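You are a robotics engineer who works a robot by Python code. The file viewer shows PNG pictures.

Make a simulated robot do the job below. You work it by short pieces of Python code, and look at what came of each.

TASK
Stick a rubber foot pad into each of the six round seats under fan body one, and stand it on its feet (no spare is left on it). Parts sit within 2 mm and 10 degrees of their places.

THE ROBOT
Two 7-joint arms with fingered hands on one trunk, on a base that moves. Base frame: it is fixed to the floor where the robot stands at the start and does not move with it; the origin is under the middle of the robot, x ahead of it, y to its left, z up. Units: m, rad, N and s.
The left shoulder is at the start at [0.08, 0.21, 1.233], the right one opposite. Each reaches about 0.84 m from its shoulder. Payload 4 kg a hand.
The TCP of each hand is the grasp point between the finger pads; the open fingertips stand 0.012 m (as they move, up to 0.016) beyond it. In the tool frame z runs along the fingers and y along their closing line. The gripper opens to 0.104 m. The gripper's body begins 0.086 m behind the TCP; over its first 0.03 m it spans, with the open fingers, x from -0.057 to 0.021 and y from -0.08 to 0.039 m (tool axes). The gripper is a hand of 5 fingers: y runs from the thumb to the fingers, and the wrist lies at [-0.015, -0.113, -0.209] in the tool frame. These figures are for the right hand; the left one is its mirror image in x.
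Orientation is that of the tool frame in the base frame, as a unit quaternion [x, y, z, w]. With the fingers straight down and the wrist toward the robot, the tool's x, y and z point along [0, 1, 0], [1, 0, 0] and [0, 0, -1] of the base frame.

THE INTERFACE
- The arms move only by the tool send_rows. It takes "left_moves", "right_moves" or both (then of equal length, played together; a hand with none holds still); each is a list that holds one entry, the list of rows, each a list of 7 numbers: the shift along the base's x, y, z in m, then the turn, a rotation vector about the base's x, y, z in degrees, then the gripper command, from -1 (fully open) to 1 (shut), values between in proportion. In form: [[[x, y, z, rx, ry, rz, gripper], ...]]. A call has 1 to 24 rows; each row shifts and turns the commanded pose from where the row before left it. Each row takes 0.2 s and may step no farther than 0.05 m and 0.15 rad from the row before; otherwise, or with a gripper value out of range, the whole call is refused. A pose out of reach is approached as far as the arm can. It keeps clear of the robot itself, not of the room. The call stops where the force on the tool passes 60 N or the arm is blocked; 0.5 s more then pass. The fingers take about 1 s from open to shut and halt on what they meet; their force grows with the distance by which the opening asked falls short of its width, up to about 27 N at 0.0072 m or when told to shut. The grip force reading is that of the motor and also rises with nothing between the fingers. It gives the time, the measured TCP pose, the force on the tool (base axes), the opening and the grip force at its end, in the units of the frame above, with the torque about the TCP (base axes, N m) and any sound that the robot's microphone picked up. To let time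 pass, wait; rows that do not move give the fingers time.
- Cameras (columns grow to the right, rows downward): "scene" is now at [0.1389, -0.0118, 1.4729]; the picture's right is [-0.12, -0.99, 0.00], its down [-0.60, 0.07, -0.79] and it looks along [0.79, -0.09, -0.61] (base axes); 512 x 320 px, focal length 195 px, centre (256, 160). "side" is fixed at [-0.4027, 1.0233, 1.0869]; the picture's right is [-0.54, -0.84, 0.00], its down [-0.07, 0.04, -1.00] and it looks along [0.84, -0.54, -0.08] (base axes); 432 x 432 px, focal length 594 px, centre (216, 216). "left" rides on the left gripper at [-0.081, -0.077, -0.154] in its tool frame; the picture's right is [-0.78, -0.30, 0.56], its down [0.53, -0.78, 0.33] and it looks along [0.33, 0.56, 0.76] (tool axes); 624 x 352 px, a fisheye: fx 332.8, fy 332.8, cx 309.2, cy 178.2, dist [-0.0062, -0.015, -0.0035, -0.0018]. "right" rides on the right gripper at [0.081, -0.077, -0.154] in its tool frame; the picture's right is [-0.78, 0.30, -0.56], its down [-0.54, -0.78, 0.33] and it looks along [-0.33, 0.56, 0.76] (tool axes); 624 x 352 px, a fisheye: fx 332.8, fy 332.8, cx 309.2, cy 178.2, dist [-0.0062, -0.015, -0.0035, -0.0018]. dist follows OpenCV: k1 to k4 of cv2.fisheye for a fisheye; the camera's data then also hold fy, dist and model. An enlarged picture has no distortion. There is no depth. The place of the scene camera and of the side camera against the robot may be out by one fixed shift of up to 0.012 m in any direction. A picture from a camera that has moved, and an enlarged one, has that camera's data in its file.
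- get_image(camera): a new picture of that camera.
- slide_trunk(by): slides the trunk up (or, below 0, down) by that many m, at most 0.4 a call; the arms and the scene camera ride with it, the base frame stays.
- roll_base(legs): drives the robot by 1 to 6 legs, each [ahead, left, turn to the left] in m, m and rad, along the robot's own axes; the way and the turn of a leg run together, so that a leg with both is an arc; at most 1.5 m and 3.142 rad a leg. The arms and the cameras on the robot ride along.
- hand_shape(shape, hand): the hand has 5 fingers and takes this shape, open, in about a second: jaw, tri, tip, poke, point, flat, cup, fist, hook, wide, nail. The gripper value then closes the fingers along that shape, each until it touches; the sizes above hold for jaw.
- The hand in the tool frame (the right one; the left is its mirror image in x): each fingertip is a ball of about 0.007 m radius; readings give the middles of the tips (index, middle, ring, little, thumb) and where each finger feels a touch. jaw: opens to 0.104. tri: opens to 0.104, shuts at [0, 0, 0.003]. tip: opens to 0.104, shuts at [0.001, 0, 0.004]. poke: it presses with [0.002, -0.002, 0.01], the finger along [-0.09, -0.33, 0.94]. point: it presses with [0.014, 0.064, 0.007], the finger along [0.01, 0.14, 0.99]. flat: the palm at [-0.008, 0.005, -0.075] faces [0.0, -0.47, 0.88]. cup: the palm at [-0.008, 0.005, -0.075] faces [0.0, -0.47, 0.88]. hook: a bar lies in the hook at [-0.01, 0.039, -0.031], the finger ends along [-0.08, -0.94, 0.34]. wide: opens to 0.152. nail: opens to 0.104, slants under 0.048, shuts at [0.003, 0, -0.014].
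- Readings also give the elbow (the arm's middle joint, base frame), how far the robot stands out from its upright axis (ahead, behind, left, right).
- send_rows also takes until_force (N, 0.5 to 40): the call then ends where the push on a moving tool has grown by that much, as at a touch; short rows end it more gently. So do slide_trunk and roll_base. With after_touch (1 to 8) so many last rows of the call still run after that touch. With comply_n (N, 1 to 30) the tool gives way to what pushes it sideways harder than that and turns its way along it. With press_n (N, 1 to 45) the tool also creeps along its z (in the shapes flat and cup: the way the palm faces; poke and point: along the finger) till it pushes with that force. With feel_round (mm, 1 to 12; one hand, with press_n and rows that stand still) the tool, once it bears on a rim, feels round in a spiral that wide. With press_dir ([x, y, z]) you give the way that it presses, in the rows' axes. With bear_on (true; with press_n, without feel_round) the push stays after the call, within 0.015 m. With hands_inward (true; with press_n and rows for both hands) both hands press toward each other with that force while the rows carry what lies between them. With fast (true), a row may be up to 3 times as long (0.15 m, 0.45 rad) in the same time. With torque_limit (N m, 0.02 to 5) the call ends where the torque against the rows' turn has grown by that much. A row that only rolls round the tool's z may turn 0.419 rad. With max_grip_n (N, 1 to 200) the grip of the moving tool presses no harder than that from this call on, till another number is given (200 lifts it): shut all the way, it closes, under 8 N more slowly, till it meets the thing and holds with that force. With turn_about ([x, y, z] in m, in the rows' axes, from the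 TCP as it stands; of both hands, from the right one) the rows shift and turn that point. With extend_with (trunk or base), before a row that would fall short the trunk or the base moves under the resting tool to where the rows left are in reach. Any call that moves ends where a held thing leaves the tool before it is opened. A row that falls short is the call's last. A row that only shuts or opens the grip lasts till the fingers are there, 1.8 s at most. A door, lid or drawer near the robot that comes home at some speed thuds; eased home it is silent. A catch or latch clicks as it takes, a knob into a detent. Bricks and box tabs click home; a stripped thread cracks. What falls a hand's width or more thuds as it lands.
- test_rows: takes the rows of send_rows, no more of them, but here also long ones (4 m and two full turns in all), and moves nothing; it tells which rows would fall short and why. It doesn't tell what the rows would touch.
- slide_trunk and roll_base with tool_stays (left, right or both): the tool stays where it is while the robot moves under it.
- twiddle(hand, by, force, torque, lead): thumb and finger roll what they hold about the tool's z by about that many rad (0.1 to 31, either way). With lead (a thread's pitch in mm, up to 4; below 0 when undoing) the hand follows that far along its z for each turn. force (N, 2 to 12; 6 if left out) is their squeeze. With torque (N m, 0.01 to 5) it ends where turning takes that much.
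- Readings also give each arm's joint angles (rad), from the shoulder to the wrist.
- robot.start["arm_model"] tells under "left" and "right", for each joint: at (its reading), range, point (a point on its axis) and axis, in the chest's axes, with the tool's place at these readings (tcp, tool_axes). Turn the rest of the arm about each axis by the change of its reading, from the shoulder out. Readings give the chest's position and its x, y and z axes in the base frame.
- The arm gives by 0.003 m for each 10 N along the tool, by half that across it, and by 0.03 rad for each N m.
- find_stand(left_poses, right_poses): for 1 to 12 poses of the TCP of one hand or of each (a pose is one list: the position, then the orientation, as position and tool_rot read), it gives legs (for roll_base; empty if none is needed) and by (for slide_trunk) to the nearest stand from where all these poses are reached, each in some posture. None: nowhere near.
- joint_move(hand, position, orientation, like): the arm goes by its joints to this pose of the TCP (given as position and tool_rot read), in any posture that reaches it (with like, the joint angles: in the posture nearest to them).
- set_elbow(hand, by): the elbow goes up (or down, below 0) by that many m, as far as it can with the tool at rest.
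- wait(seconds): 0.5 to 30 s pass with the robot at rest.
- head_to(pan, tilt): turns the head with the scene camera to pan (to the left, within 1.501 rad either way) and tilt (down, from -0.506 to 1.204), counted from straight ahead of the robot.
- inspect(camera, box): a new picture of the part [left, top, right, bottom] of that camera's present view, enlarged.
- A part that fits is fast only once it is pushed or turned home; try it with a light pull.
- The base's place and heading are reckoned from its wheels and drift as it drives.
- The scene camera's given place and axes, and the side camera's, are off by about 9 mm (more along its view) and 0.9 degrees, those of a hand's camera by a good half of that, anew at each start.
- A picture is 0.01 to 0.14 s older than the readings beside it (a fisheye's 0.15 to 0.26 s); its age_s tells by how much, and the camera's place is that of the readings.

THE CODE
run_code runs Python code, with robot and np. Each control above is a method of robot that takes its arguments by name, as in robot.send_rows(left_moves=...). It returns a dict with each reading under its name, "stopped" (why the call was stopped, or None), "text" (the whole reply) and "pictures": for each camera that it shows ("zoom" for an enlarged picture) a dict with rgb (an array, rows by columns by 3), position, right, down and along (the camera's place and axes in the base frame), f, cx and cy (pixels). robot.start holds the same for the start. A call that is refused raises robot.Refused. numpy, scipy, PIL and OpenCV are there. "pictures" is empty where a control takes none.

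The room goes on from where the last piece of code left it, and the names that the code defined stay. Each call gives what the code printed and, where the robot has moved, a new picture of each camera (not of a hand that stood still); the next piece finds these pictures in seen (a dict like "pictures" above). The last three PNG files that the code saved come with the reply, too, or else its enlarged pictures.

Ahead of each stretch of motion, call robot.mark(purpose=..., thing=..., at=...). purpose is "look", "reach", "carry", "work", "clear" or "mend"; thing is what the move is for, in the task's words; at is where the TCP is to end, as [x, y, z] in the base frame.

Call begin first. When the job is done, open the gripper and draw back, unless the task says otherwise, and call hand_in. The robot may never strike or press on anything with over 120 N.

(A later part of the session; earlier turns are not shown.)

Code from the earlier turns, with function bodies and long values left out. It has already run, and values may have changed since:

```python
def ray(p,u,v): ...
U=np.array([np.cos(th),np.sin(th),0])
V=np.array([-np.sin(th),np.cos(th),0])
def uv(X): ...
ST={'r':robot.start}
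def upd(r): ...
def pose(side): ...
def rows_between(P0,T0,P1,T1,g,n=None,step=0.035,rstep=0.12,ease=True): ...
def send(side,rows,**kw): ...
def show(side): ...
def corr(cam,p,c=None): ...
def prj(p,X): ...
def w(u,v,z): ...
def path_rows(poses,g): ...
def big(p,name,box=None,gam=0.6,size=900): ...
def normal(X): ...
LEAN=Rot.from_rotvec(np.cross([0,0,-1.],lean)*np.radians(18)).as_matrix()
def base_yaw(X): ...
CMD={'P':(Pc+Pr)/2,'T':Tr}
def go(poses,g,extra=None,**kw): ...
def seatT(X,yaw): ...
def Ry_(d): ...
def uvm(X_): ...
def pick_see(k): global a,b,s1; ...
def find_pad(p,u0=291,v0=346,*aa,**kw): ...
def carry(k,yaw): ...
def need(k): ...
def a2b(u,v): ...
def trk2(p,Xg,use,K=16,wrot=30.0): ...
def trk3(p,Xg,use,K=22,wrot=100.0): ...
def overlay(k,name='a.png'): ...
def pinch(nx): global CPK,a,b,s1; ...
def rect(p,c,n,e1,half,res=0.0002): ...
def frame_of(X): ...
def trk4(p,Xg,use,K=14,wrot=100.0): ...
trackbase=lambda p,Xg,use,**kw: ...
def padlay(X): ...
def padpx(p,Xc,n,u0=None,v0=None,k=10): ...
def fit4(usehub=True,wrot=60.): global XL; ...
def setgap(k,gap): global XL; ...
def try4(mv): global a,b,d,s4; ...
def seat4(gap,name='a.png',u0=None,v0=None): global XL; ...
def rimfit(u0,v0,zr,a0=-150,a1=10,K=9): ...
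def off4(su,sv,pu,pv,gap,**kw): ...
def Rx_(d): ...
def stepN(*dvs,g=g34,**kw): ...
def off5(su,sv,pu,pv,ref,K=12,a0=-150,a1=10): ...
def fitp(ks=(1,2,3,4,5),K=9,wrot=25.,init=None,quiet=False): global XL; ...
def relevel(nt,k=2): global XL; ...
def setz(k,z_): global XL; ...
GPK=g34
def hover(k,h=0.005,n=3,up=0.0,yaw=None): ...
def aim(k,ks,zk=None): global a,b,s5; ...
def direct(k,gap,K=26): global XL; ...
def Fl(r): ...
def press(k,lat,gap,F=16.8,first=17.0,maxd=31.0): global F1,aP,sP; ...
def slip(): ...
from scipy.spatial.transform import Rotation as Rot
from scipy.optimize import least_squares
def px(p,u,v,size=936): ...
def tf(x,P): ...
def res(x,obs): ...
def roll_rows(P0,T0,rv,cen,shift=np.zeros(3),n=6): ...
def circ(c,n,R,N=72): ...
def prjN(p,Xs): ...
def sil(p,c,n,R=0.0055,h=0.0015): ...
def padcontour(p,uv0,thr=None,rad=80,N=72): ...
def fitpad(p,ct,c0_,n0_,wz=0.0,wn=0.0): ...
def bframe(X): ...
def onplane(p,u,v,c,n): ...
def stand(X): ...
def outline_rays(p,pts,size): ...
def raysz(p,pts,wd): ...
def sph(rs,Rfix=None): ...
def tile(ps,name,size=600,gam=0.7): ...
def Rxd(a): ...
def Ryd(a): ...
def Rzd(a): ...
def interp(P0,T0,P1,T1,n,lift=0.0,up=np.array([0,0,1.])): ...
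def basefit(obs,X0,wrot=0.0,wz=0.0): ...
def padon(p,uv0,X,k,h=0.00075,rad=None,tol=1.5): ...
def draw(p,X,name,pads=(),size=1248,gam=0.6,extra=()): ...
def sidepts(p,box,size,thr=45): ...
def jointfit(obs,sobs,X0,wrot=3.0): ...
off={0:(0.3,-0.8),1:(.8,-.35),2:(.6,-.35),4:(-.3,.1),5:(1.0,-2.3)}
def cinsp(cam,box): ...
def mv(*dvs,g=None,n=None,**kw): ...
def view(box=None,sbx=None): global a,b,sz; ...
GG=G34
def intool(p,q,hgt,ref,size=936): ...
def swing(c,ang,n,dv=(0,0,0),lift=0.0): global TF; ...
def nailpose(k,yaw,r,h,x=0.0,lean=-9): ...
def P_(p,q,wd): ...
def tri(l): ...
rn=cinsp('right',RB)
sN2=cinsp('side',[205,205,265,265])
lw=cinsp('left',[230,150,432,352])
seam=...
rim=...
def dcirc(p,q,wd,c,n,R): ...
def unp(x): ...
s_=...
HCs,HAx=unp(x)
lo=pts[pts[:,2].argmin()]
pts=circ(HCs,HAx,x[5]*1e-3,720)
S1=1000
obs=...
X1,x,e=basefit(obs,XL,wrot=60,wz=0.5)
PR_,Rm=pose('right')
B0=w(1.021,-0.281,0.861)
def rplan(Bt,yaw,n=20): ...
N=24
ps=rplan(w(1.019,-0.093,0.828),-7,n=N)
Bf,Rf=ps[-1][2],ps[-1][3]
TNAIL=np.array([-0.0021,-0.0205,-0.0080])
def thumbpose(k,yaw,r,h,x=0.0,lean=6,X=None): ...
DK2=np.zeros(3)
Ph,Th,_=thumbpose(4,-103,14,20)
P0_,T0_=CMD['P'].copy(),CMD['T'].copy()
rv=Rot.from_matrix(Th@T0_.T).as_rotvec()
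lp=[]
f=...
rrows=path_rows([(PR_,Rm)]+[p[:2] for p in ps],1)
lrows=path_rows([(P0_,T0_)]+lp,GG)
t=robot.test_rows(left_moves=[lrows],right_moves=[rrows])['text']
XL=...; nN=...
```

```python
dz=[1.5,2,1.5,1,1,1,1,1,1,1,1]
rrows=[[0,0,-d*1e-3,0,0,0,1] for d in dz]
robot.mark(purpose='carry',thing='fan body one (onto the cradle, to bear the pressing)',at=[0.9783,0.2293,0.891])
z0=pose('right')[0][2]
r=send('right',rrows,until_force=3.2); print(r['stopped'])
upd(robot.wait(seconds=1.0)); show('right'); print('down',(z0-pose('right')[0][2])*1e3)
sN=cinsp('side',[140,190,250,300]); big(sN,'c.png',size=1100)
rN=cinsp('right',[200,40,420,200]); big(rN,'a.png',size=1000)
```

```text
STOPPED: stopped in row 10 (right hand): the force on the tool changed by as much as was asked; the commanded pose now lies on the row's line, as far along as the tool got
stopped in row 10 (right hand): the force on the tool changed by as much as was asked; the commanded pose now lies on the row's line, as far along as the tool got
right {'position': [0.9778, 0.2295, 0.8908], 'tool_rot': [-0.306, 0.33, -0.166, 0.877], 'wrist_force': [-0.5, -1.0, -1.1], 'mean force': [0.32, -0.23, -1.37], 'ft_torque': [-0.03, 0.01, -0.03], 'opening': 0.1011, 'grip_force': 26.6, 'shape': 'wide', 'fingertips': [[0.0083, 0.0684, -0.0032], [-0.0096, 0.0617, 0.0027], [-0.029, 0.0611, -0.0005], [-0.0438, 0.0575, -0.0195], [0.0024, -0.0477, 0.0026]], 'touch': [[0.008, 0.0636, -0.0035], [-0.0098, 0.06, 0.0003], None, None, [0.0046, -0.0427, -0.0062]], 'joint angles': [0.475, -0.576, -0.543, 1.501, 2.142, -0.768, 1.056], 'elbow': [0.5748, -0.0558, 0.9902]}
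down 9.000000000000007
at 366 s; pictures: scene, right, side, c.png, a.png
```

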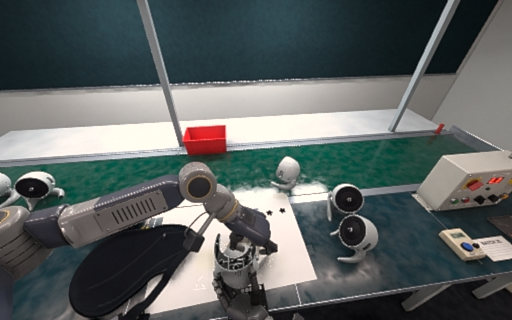

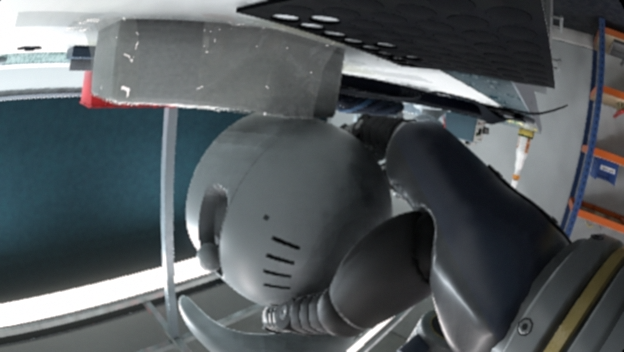

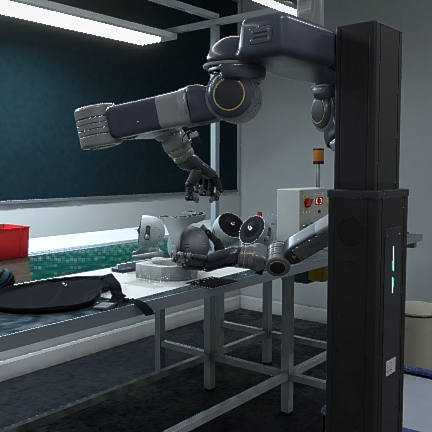

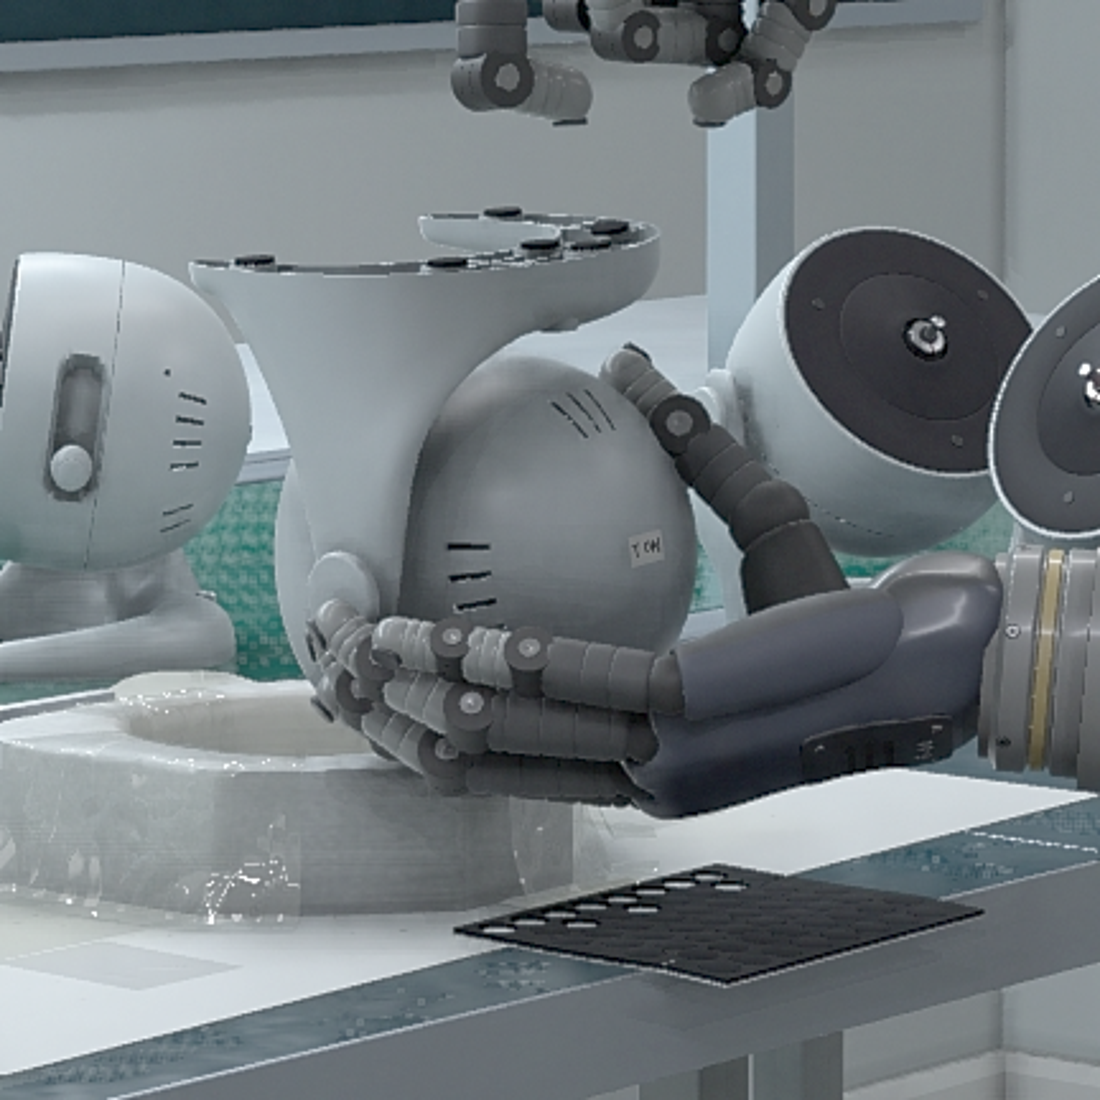

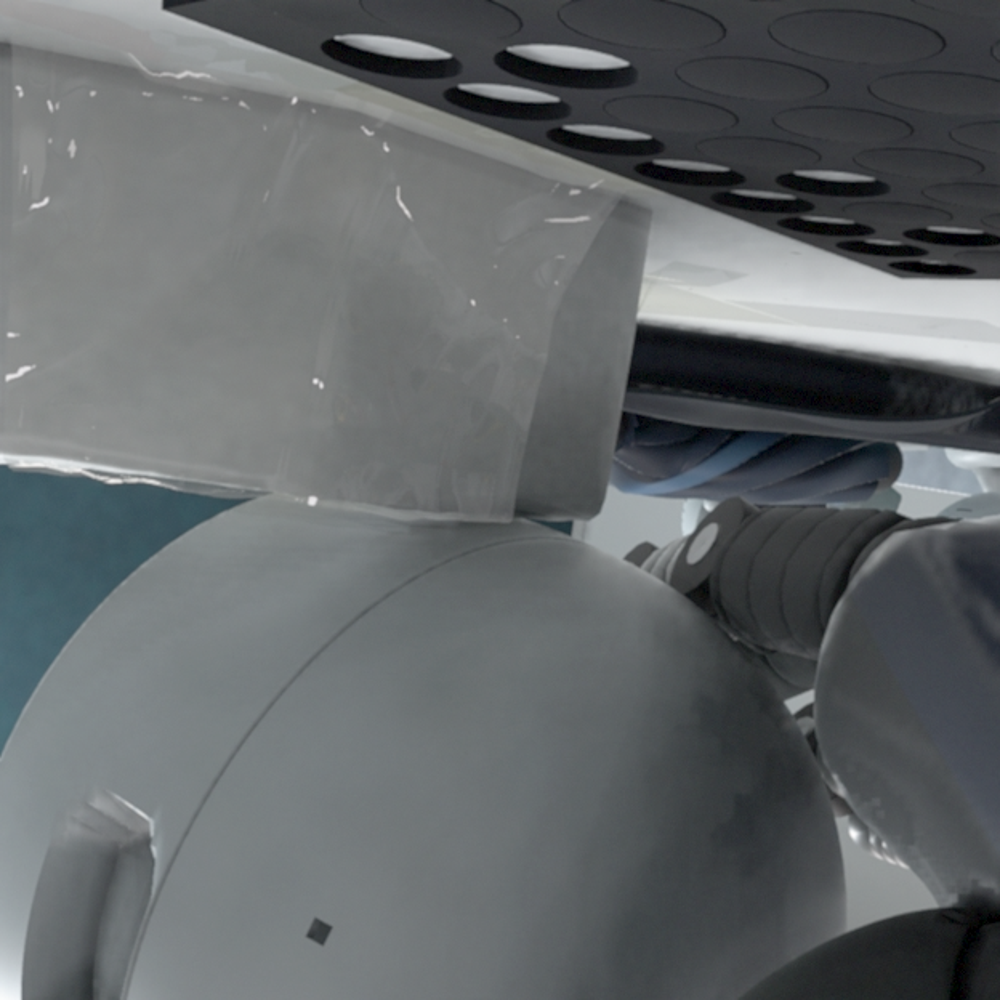

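```python
b=cinsp('left',[250,190,412,352]); big(b,'b.png',size=1100,gam=0.55)
sd=cinsp('side',[156,184,220,226]); big(sd,'c.png',size=1296)
sc=corr('scene',robot.get_image(camera='scene')['pictures']['scene']); u_,v_=prj(sc,XL[2])
z3=cinsp('scene',[int(u_-32),int(v_-28),int(u_+32),int(v_+12)]); big(z3,'a.png',size=1024)
```

```text
at 366 s; pictures: b.png, c.png, a.png
```

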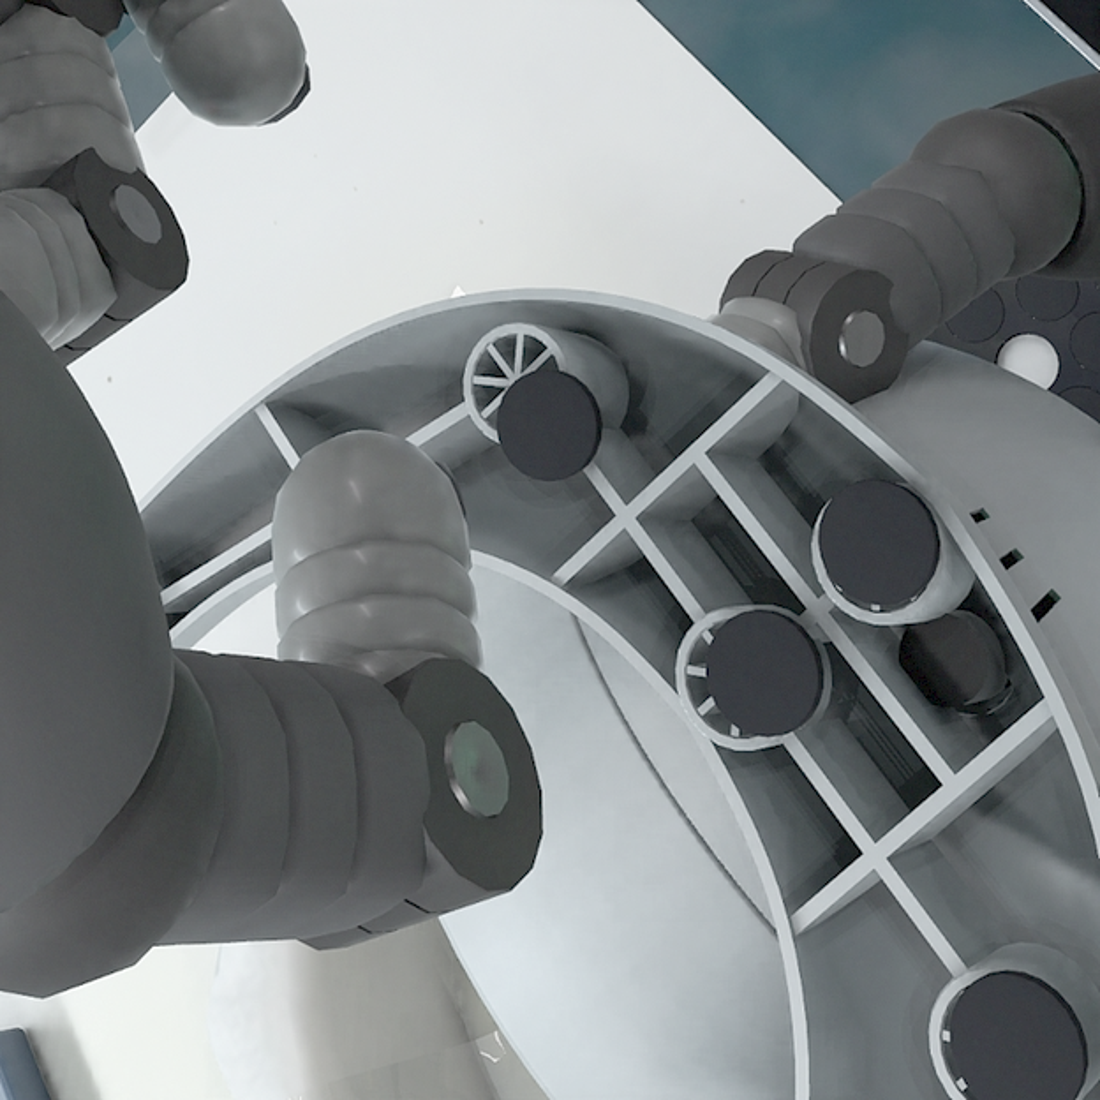

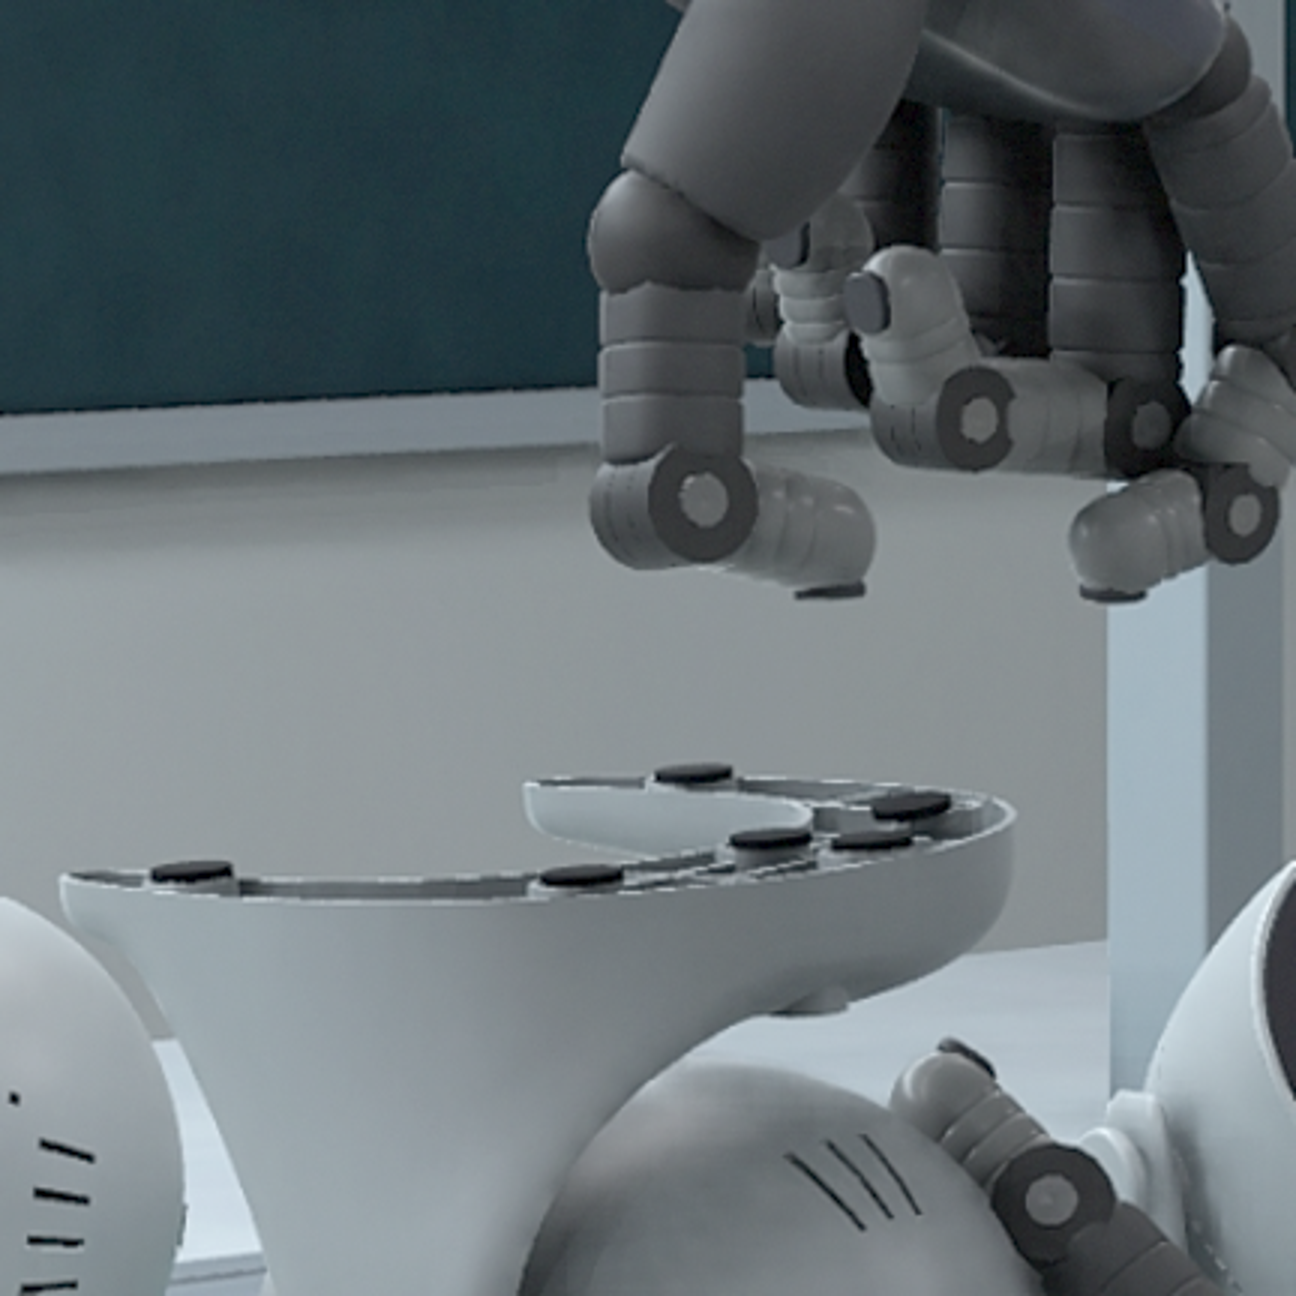

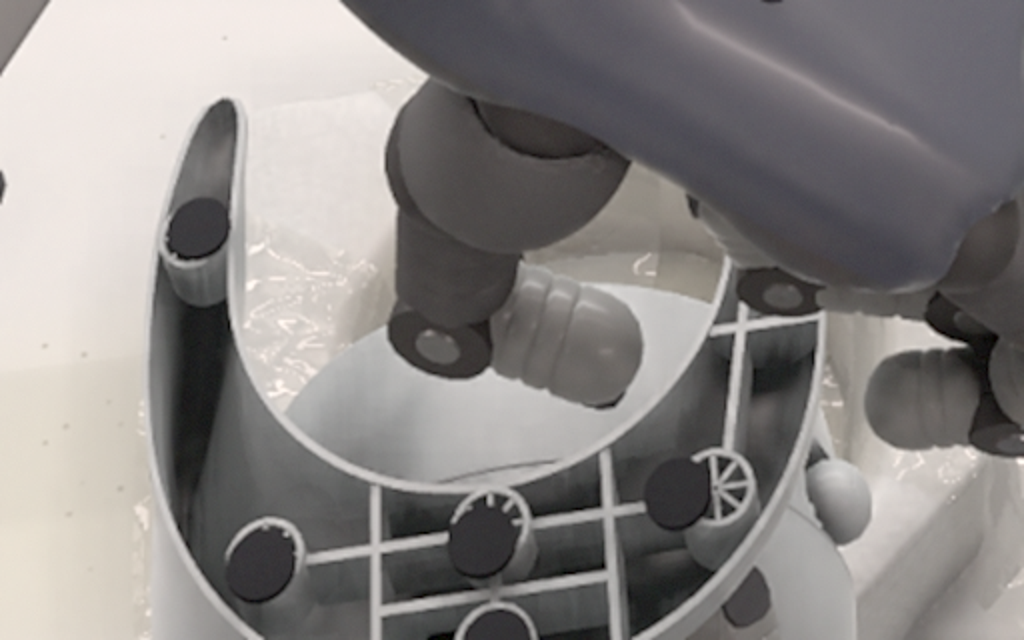

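```python
S1=1100
X0=XL+np.array([0,0,-0.009])
obs=[(b,7,px(b,626,515,S1),0),(b,6,px(b,876,854,S1),0),(b,10,px(b,698,454,S1),0),(b,11,px(b,953,783,S1),0),(b,9,px(b,816,609,S1),0),(b,4,px(b,514,380,S1),0)]
X1,x,e=basefit(obs,X0,wrot=60,wz=0.5)
for k,q in {1:(1015,1040),2:(762,672),3:(879,540),4:(548,425)}.items():
    o=padon(b,px(b,*q,S1),X1,k); off[k]=tuple(o[0]); print(k,o[:3])
off[5]=(0.5,-1.5)
B1_=bframe(X1)
sob=[(sd,X1[k]+B1_@np.r_[off[k],0.75]*1e-3,px(sd,*q,1296)) for k,q in {0:(192,872),1:(582,876),2:(771,839),3:(872,840),5:(693,773)}.items()]
X2_,x,e=jointfit(obs,sob,X1); print(np.round(x[:3]*1e3,1),np.round(np.degrees(x[3:6]),1),x[6:],np.round(e,1),np.round(uv(normal(X2_)),3))
SOFF=x[6:8]/sd['f']
print(np.round([uvm(q) for q in X2_[:6]],1),base_yaw(X2_))
PL,TL=pose('left'); tips=np.array(ST['r']['left_fingertips'])
for i in (0,4): print(np.round((np.array(prj(sd,PL+TL@tips[i]))+SOFF*sd['f']+.5)*3))
XL=X2_.copy(); BN=bframe(XL); nN=BN[:,2]
HDIR={0:(-0.48,-0.31),1:(0.13,-0.22),2:(0.13,0.02),3:(0.33,0.02),4:(0.13,0.27),5:(-0.48,0.36)}
def fdir(k): v=BN@np.r_[HDIR[k],-1.0]; return v/np.linalg.norm(v)
def pokeT(k,yaw,fr=1.0):
    T0_=seatT(XL,yaw); h=T0_.T@(BN@np.r_[HDIR[k],0.0])*fr
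    d=np.array([h[0],max(h[1],-0.08),1.0]); d/=np.linalg.norm(d)
    ax_=np.cross([0,0,1.],d); Rt=Rot.from_rotvec(ax_/np.linalg.norm(ax_)*np.arccos(d[2])).as_matrix()
    return T0_@Rt@LEAN
print('finger dir',np.round(LEAN@np.array([0.09,-0.33,0.94]),2))
TIP=np.array([-0.0023,0.0004,0.0037])
for k,yaw in ((5,-122),(5,-105),(4,-110),(2,-105),(3,-105),(1,-95),(0,-60)):
    T_=pokeT(k,yaw,0.85); P_t=XL[k]+nN*0.0085-T_@TIP
    rows=rows_between(CMD['P'],CMD['T'],P_t,T_,GG)
    print(k,yaw,robot.test_rows(left_moves=[rows])['text'][:60].split('\n')[0],'wrist',np.round(uvm(P_t+T_@np.array([0.015,-0.113,-0.209]))),'cam',np.round((T_@np.array([-0.081,-0.077,-0.154]))@BN*1e3))
```

```text
1 (array([-1.72,  0.29]), 43, np.float64(0.06))
2 (array([-2.66,  1.37]), 54, np.float64(0.06))
3 (array([-0.85, -0.52]), 48, np.float64(0.05))
4 (array([-0.25,  6.1 ]), 64, np.float64(0.1))
[-0.2  0.2  1.1] [ 1.4 -1.1  0.4] [5.5427 2.7713] [-0.6 -0.6 -2.2  2.7 -3.3  0.1  1.7 -2.4  1.4 -0.1  3.2  0.3 -2.2  0.8  0.5 -0.4  0.4 -0.3  1.2  0.4 -0.  -0.6  0.1 -0.1  0. ] [0.003 0.064 0.998]
[[1050.4  -32.9  956.7]
 [ 992.1  -46.4  958.4]
 [ 991.7  -82.7  960.8]
 [ 973.3  -82.6  961. ]
 [ 992.2 -119.   963.3]
 [1050.5 -132.8  963.4]] 18.034645279659628
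[1128.  539.]
[825. 542.]
finger dir [-0.03 -0.05  1.  ]
5 -122 every row is in reach wrist [1235.  -46. 1102.] cam [ 66.  93. 152.]
5 -105 every row is in reach wrist [1201.   -0. 1107.] cam [ 31. 104. 156.]
4 -110 every row is in reach wrist [1082.   26. 1143.] cam [-25. 125. 142.]
2 -105 every row is in reach wrist [1058.   79. 1137.] cam [-44. 129. 133.]
3 -105 every row is in reach wrist [1011.   81. 1144.] cam [-64. 130. 123.]
1 -95 every row is in reach wrist [1033.  156. 1093.] cam [-65. 146. 103.]
0 -60 every row is in reach wrist [1061.  180. 1081.] cam [-58. 107. 146.]
at 366 s; pictures: scene, side
```

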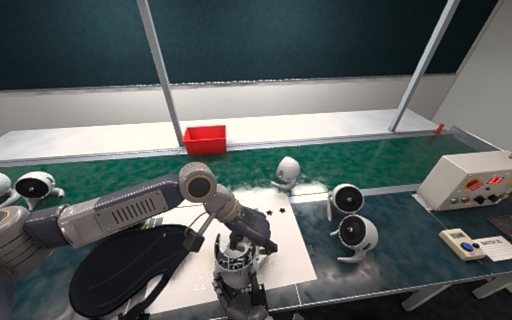

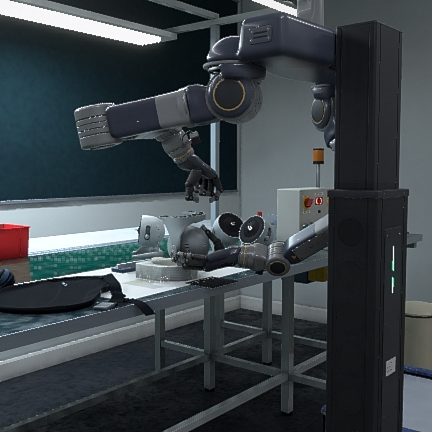

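```python
def ballpose(k,T_,d=(0,0),h=0.0):
    """ball's bottom h mm over the rim plane, centre d (fwd,left) mm from seat k"""
    return XL[k]+BN@np.array([d[0],d[1],h+7.0])*1e-3-T_@TIP,T_
T5=pokeT(5,-112,0.85)
P5,_=ballpose(5,T5,(0,-2),42)
robot.mark(purpose='reach',thing='foot pad 5',at=[float(x) for x in ballpose(5,T5,(0,-2),5)[0]])
lp=interp(CMD['P'],CMD['T'],P5,T5,9,lift=0.008)
r=go(lp,GG); print(r['stopped'])
r=upd(robot.hand_shape(shape='poke',hand='left')); show('left')
GG=GPK
lp=interp(CMD['P'],CMD['T'],*ballpose(5,T5,(1,-3),9),5)
r=go(lp,GG); print(r['stopped'])
PB=[255,175,345,265]
def sbox(k,hw=12):
    sp=corr('side',robot.get_image(camera='side')['pictures']['side']); u_,v_=prj(sp,XL[k]); return [int(u_-hw),int(v_-hw-3),int(u_+hw),int(v_+hw-3)]
SBX=sbox(5); TF=np.c_[BN[:,0],BN[:,1],-nN]*1.0
view(box=PB); show('left')
b=cinsp('left',[230,150,432,352]); big(b,'b.png',size=1100,gam=0.55)
```

```text
None
left {'position': [1.0422, 0.1994, 1.0144], 'tool_rot': [0.951, -0.008, -0.282, 0.127], 'wrist_force': [-0.5, 0.0, 0.1], 'ft_torque': [0.04, -0.01, -0.03], 'opening': 0.0, 'grip_force': 0.0, 'shape': 'poke', 'fingertips': [[-0.0019, 0.0071, 0.0055], [0.0089, -0.0037, -0.0421], [0.0254, -0.0065, -0.0507], [0.0391, -0.0087, -0.0583], [-0.0104, -0.0006, -0.0391]], 'joint angles': [0.129, 1.318, -1.333, 0.77, 2.264, -1.707, -1.012], 'elbow': [0.8759, 0.4653, 1.1496]}
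None
[1.0451, 0.1968, 0.9818] F [0.03, -0.06, -0.3] op 0.0 touch None cmd err [-0.8 -0.9 -0.5]
left {'position': [1.0451, 0.1968, 0.9818], 'tool_rot': [0.951, -0.008, -0.282, 0.127], 'wrist_force': [-0.2, -0.1, 1.0], 'mean force': [0.03, -0.06, -0.3], 'ft_torque': [-0.02, 0.02, 0.02], 'opening': 0.0, 'grip_force': 0.0, 'shape': 'poke', 'fingertips': [[-0.0017, 0.0011, 0.0032], [0.0089, -0.0039, -0.047], [0.0257, -0.0074, -0.0548], [0.037, -0.0088, -0.0621], [-0.0054, -0.0026, -0.0411]], 'joint angles': [0.098, 1.272, -1.36, 0.703, 2.246, -1.688, -1.087], 'elbow': [0.8802, 0.456, 1.1424]}
at 372 s; pictures: scene, left, side, a.png, c.png, b.png
```

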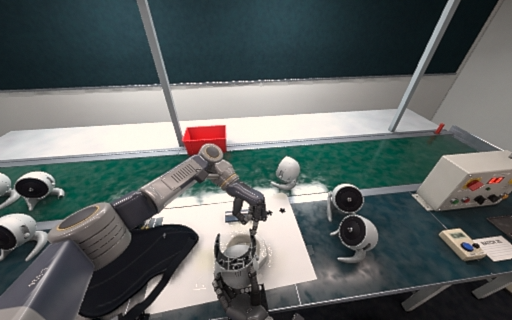

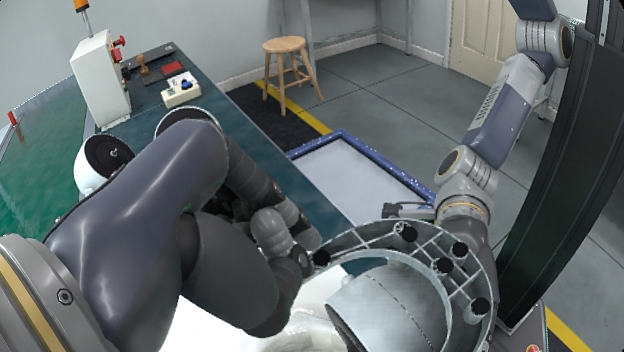

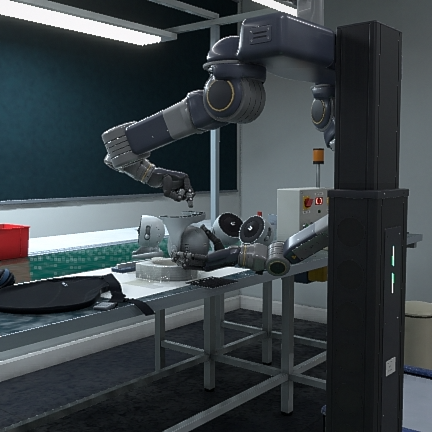

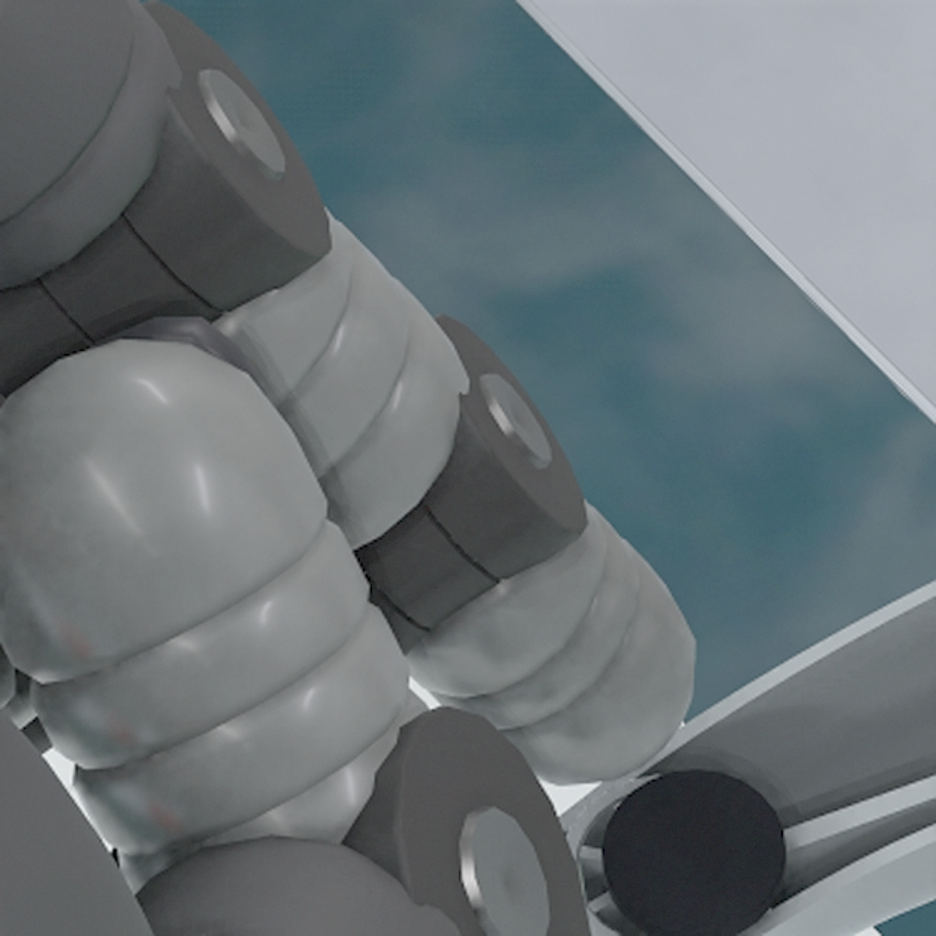

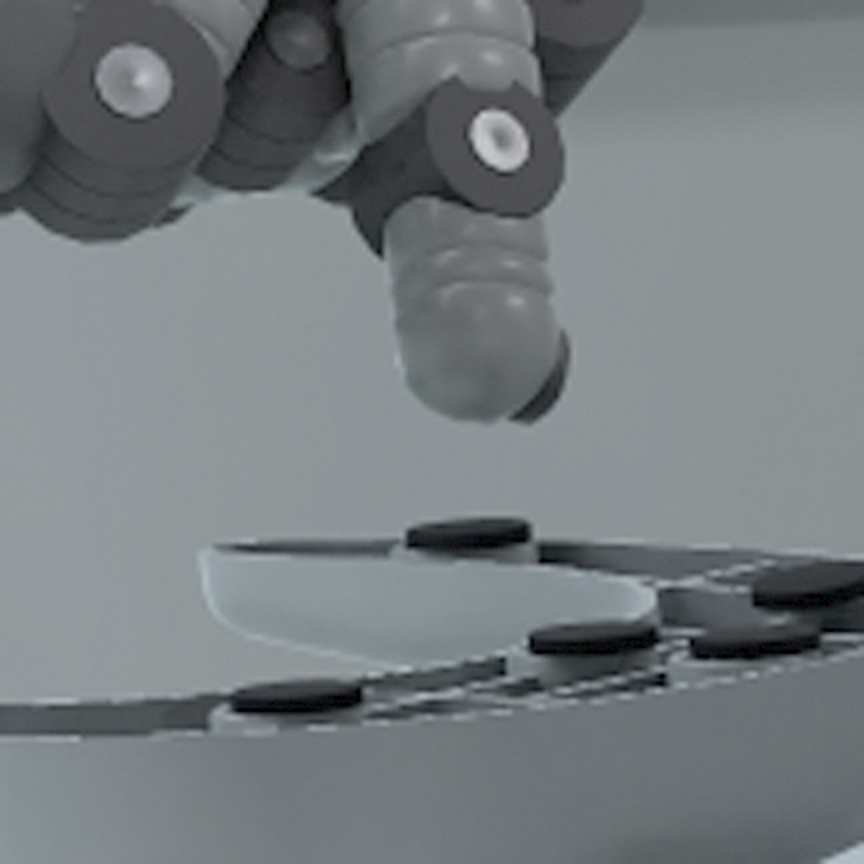

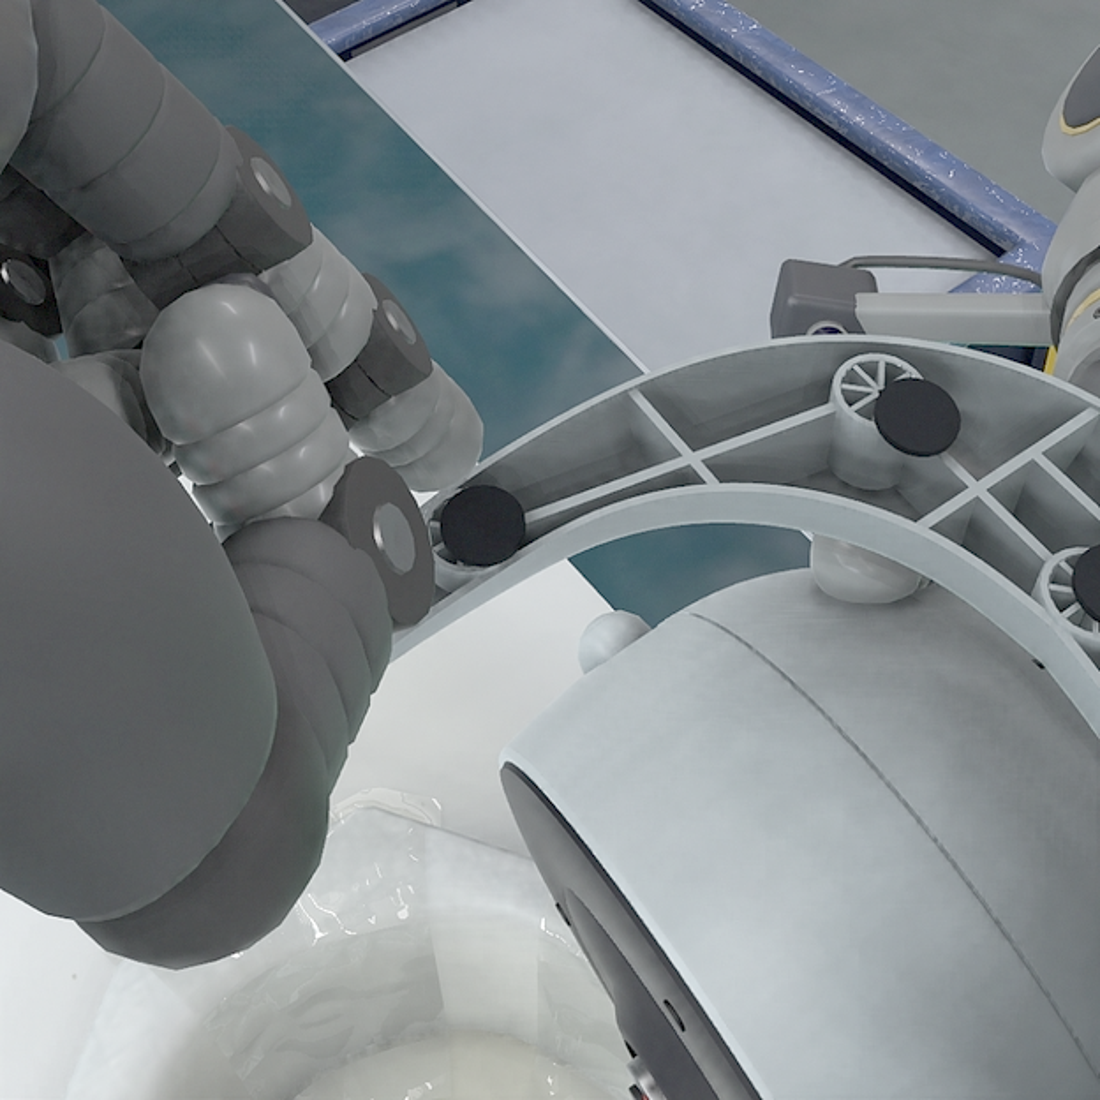

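```python
def scenez(name='a.png',k=2,hw=32,dv=-10):
    global sc,z3
    sc=corr('scene',robot.get_image(camera='scene')['pictures']['scene']); u_,v_=prj(sc,XL[k])
    z3=cinsp('scene',[int(u_-hw),int(v_+dv-hw*0.625),int(u_+hw),int(v_+dv+hw*0.625)]); big(z3,name,size=1280)
scenez(hw=40,dv=-10)
b=cinsp('left',[300,190,500,352]); big(b,'b.png',size=1248,gam=0.55)
a=cinsp('left',[285,215,365,295]); big(a,'c.png',size=936,gam=0.55)
show('right')
```

```text
right {'position': [0.9777, 0.2295, 0.8907], 'tool_rot': [-0.306, 0.331, -0.166, 0.877], 'wrist_force': [-1.6, 0.5, -0.4], 'mean force': [-0.57, 0.1, -1.09], 'ft_torque': [-0.01, 0.03, 0.0], 'opening': 0.1023, 'grip_force': 27.0, 'shape': 'wide', 'fingertips': [[0.0083, 0.0684, -0.0032], [-0.0096, 0.0617, 0.0027], [-0.03, 0.0602, -0.0005], [-0.0438, 0.0575, -0.0195], [0.0024, -0.0477, 0.0026]], 'touch': [[0.009, 0.0645, -0.0034], [-0.0102, 0.0603, 0.001], [-0.0258, 0.0556, -0.0032], None, [0.0036, -0.0433, -0.0063]], 'joint angles': [0.475, -0.578, -0.541, 1.503, 2.142, -0.768, 1.056], 'elbow': [0.575, -0.0566, 0.9882]}
at 372 s; pictures: a.png, b.png, c.png
```

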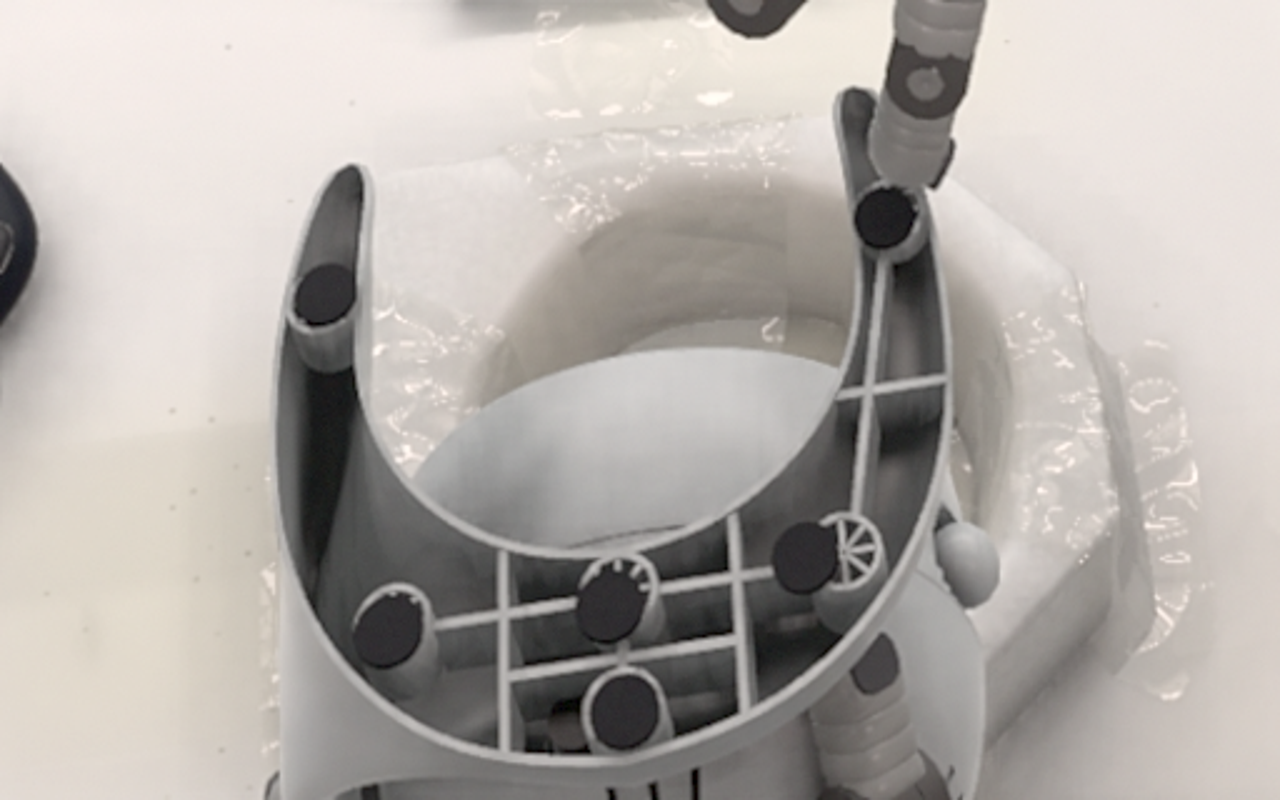

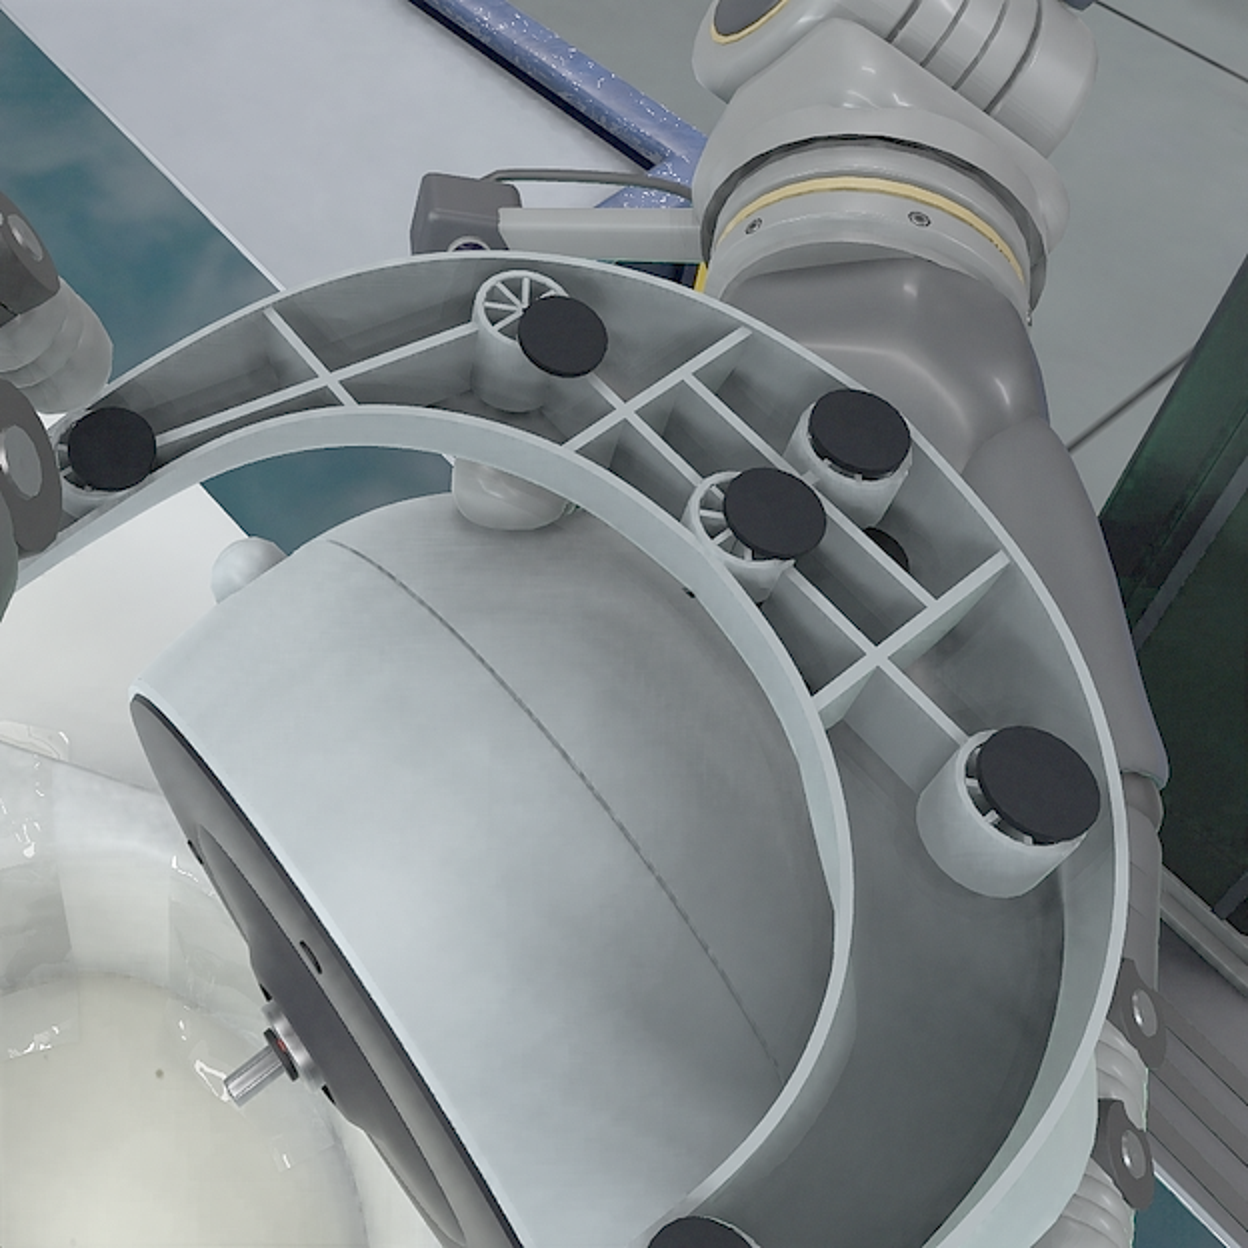

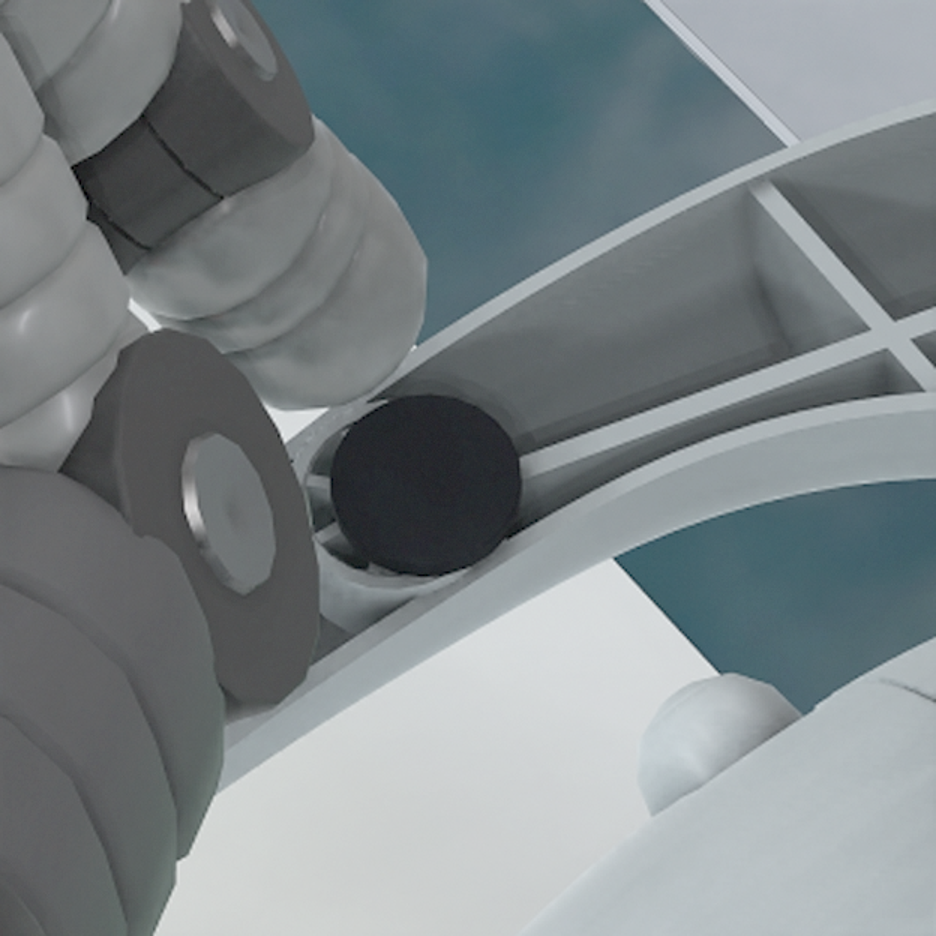

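```python
S1=1248
obs=[(b,7,px(b,626,409,S1),0),(b,6,px(b,877,654,S1),0),(b,10,px(b,685,373,S1),0),(b,11,px(b,933,609,S1),0),(b,8,px(b,330,379,S1),0),(b,4,px(b,521,307,S1),0),(a,8,px(a,888,338),0)]
sob=[(z3,XL[i],P_(z3,q,1280)) for i,q in {7:(738,577),6:(504,613),10:(742,640),11:(505,678),8:(869,391),4:(845,550)}.items()]
X1,x,e=jointfit(obs,sob,XL,wrot=30); print(np.round(x[:3]*1e3,1),np.round(np.degrees(x[3:6]),1),x[6:],np.round(e,1),np.round(uv(normal(X1)),3))
pc={}
for k,p,q in ((1,b,px(b,1039,780,S1)),(2,b,px(b,775,510,S1)),(3,b,px(b,859,430,S1)),(4,b,px(b,562,335,S1)),(5,a,px(a,426,482))):
    o=padon(p,q,X1,k); pc[k]=o[3]; off[k]=o[0]; print(k,o[:3])
draw(a,X1,'a.png',pads=[pc[5]],size=936,gam=0.55)
draw(b,X1,'b.png',pads=pc.values(),size=1248,gam=0.55)
PL,TL=pose('left'); tips=np.array(ST['r']['left_fingertips'])
print('ball pred',np.round((np.array(prj(a,PL+TL@tips[0]))+.5)*1.5),'R',a['f']*1.5*0.007/np.linalg.norm(PL+TL@tips[0]-a['position']))
print('ball rel seat5',np.round((PL+TL@tips[0]-X1[5])@bframe(X1)*1e3,1))
```

```text
[-2.5  0.  -1.1] [-0.4  0.8 -0.4] [-7.5084  2.4638] [-1.3  1.4 -3.7  2.8 -1.7  2.6  4.2 -6.1 -3.2 -0.7  5.9  3.   0.1 -2.8 -0.3 -0.9 -1.3  1.9 -2.1 -7.6  1.   1.7  1.9 -0.7  0.8  5.5 -0.2  0.4 -0.2] [0.019 0.066 0.998]
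1 (array([-2.21,  0.48]), 46, np.float64(0.03))
2 (array([-3.02,  1.41]), 62, np.float64(0.07))
3 (array([-0.75, -0.58]), 64, np.float64(0.15))
4 (array([-0.56,  5.92]), 70, np.float64(0.16))
5 (array([-1.98,  1.18]), 63, np.float64(0.13))
ball pred [264. 278.] R 123.14199168583424
ball rel seat5 [ 3.2 -5.4 18.3]
at 372 s; pictures: a.png, b.png
```

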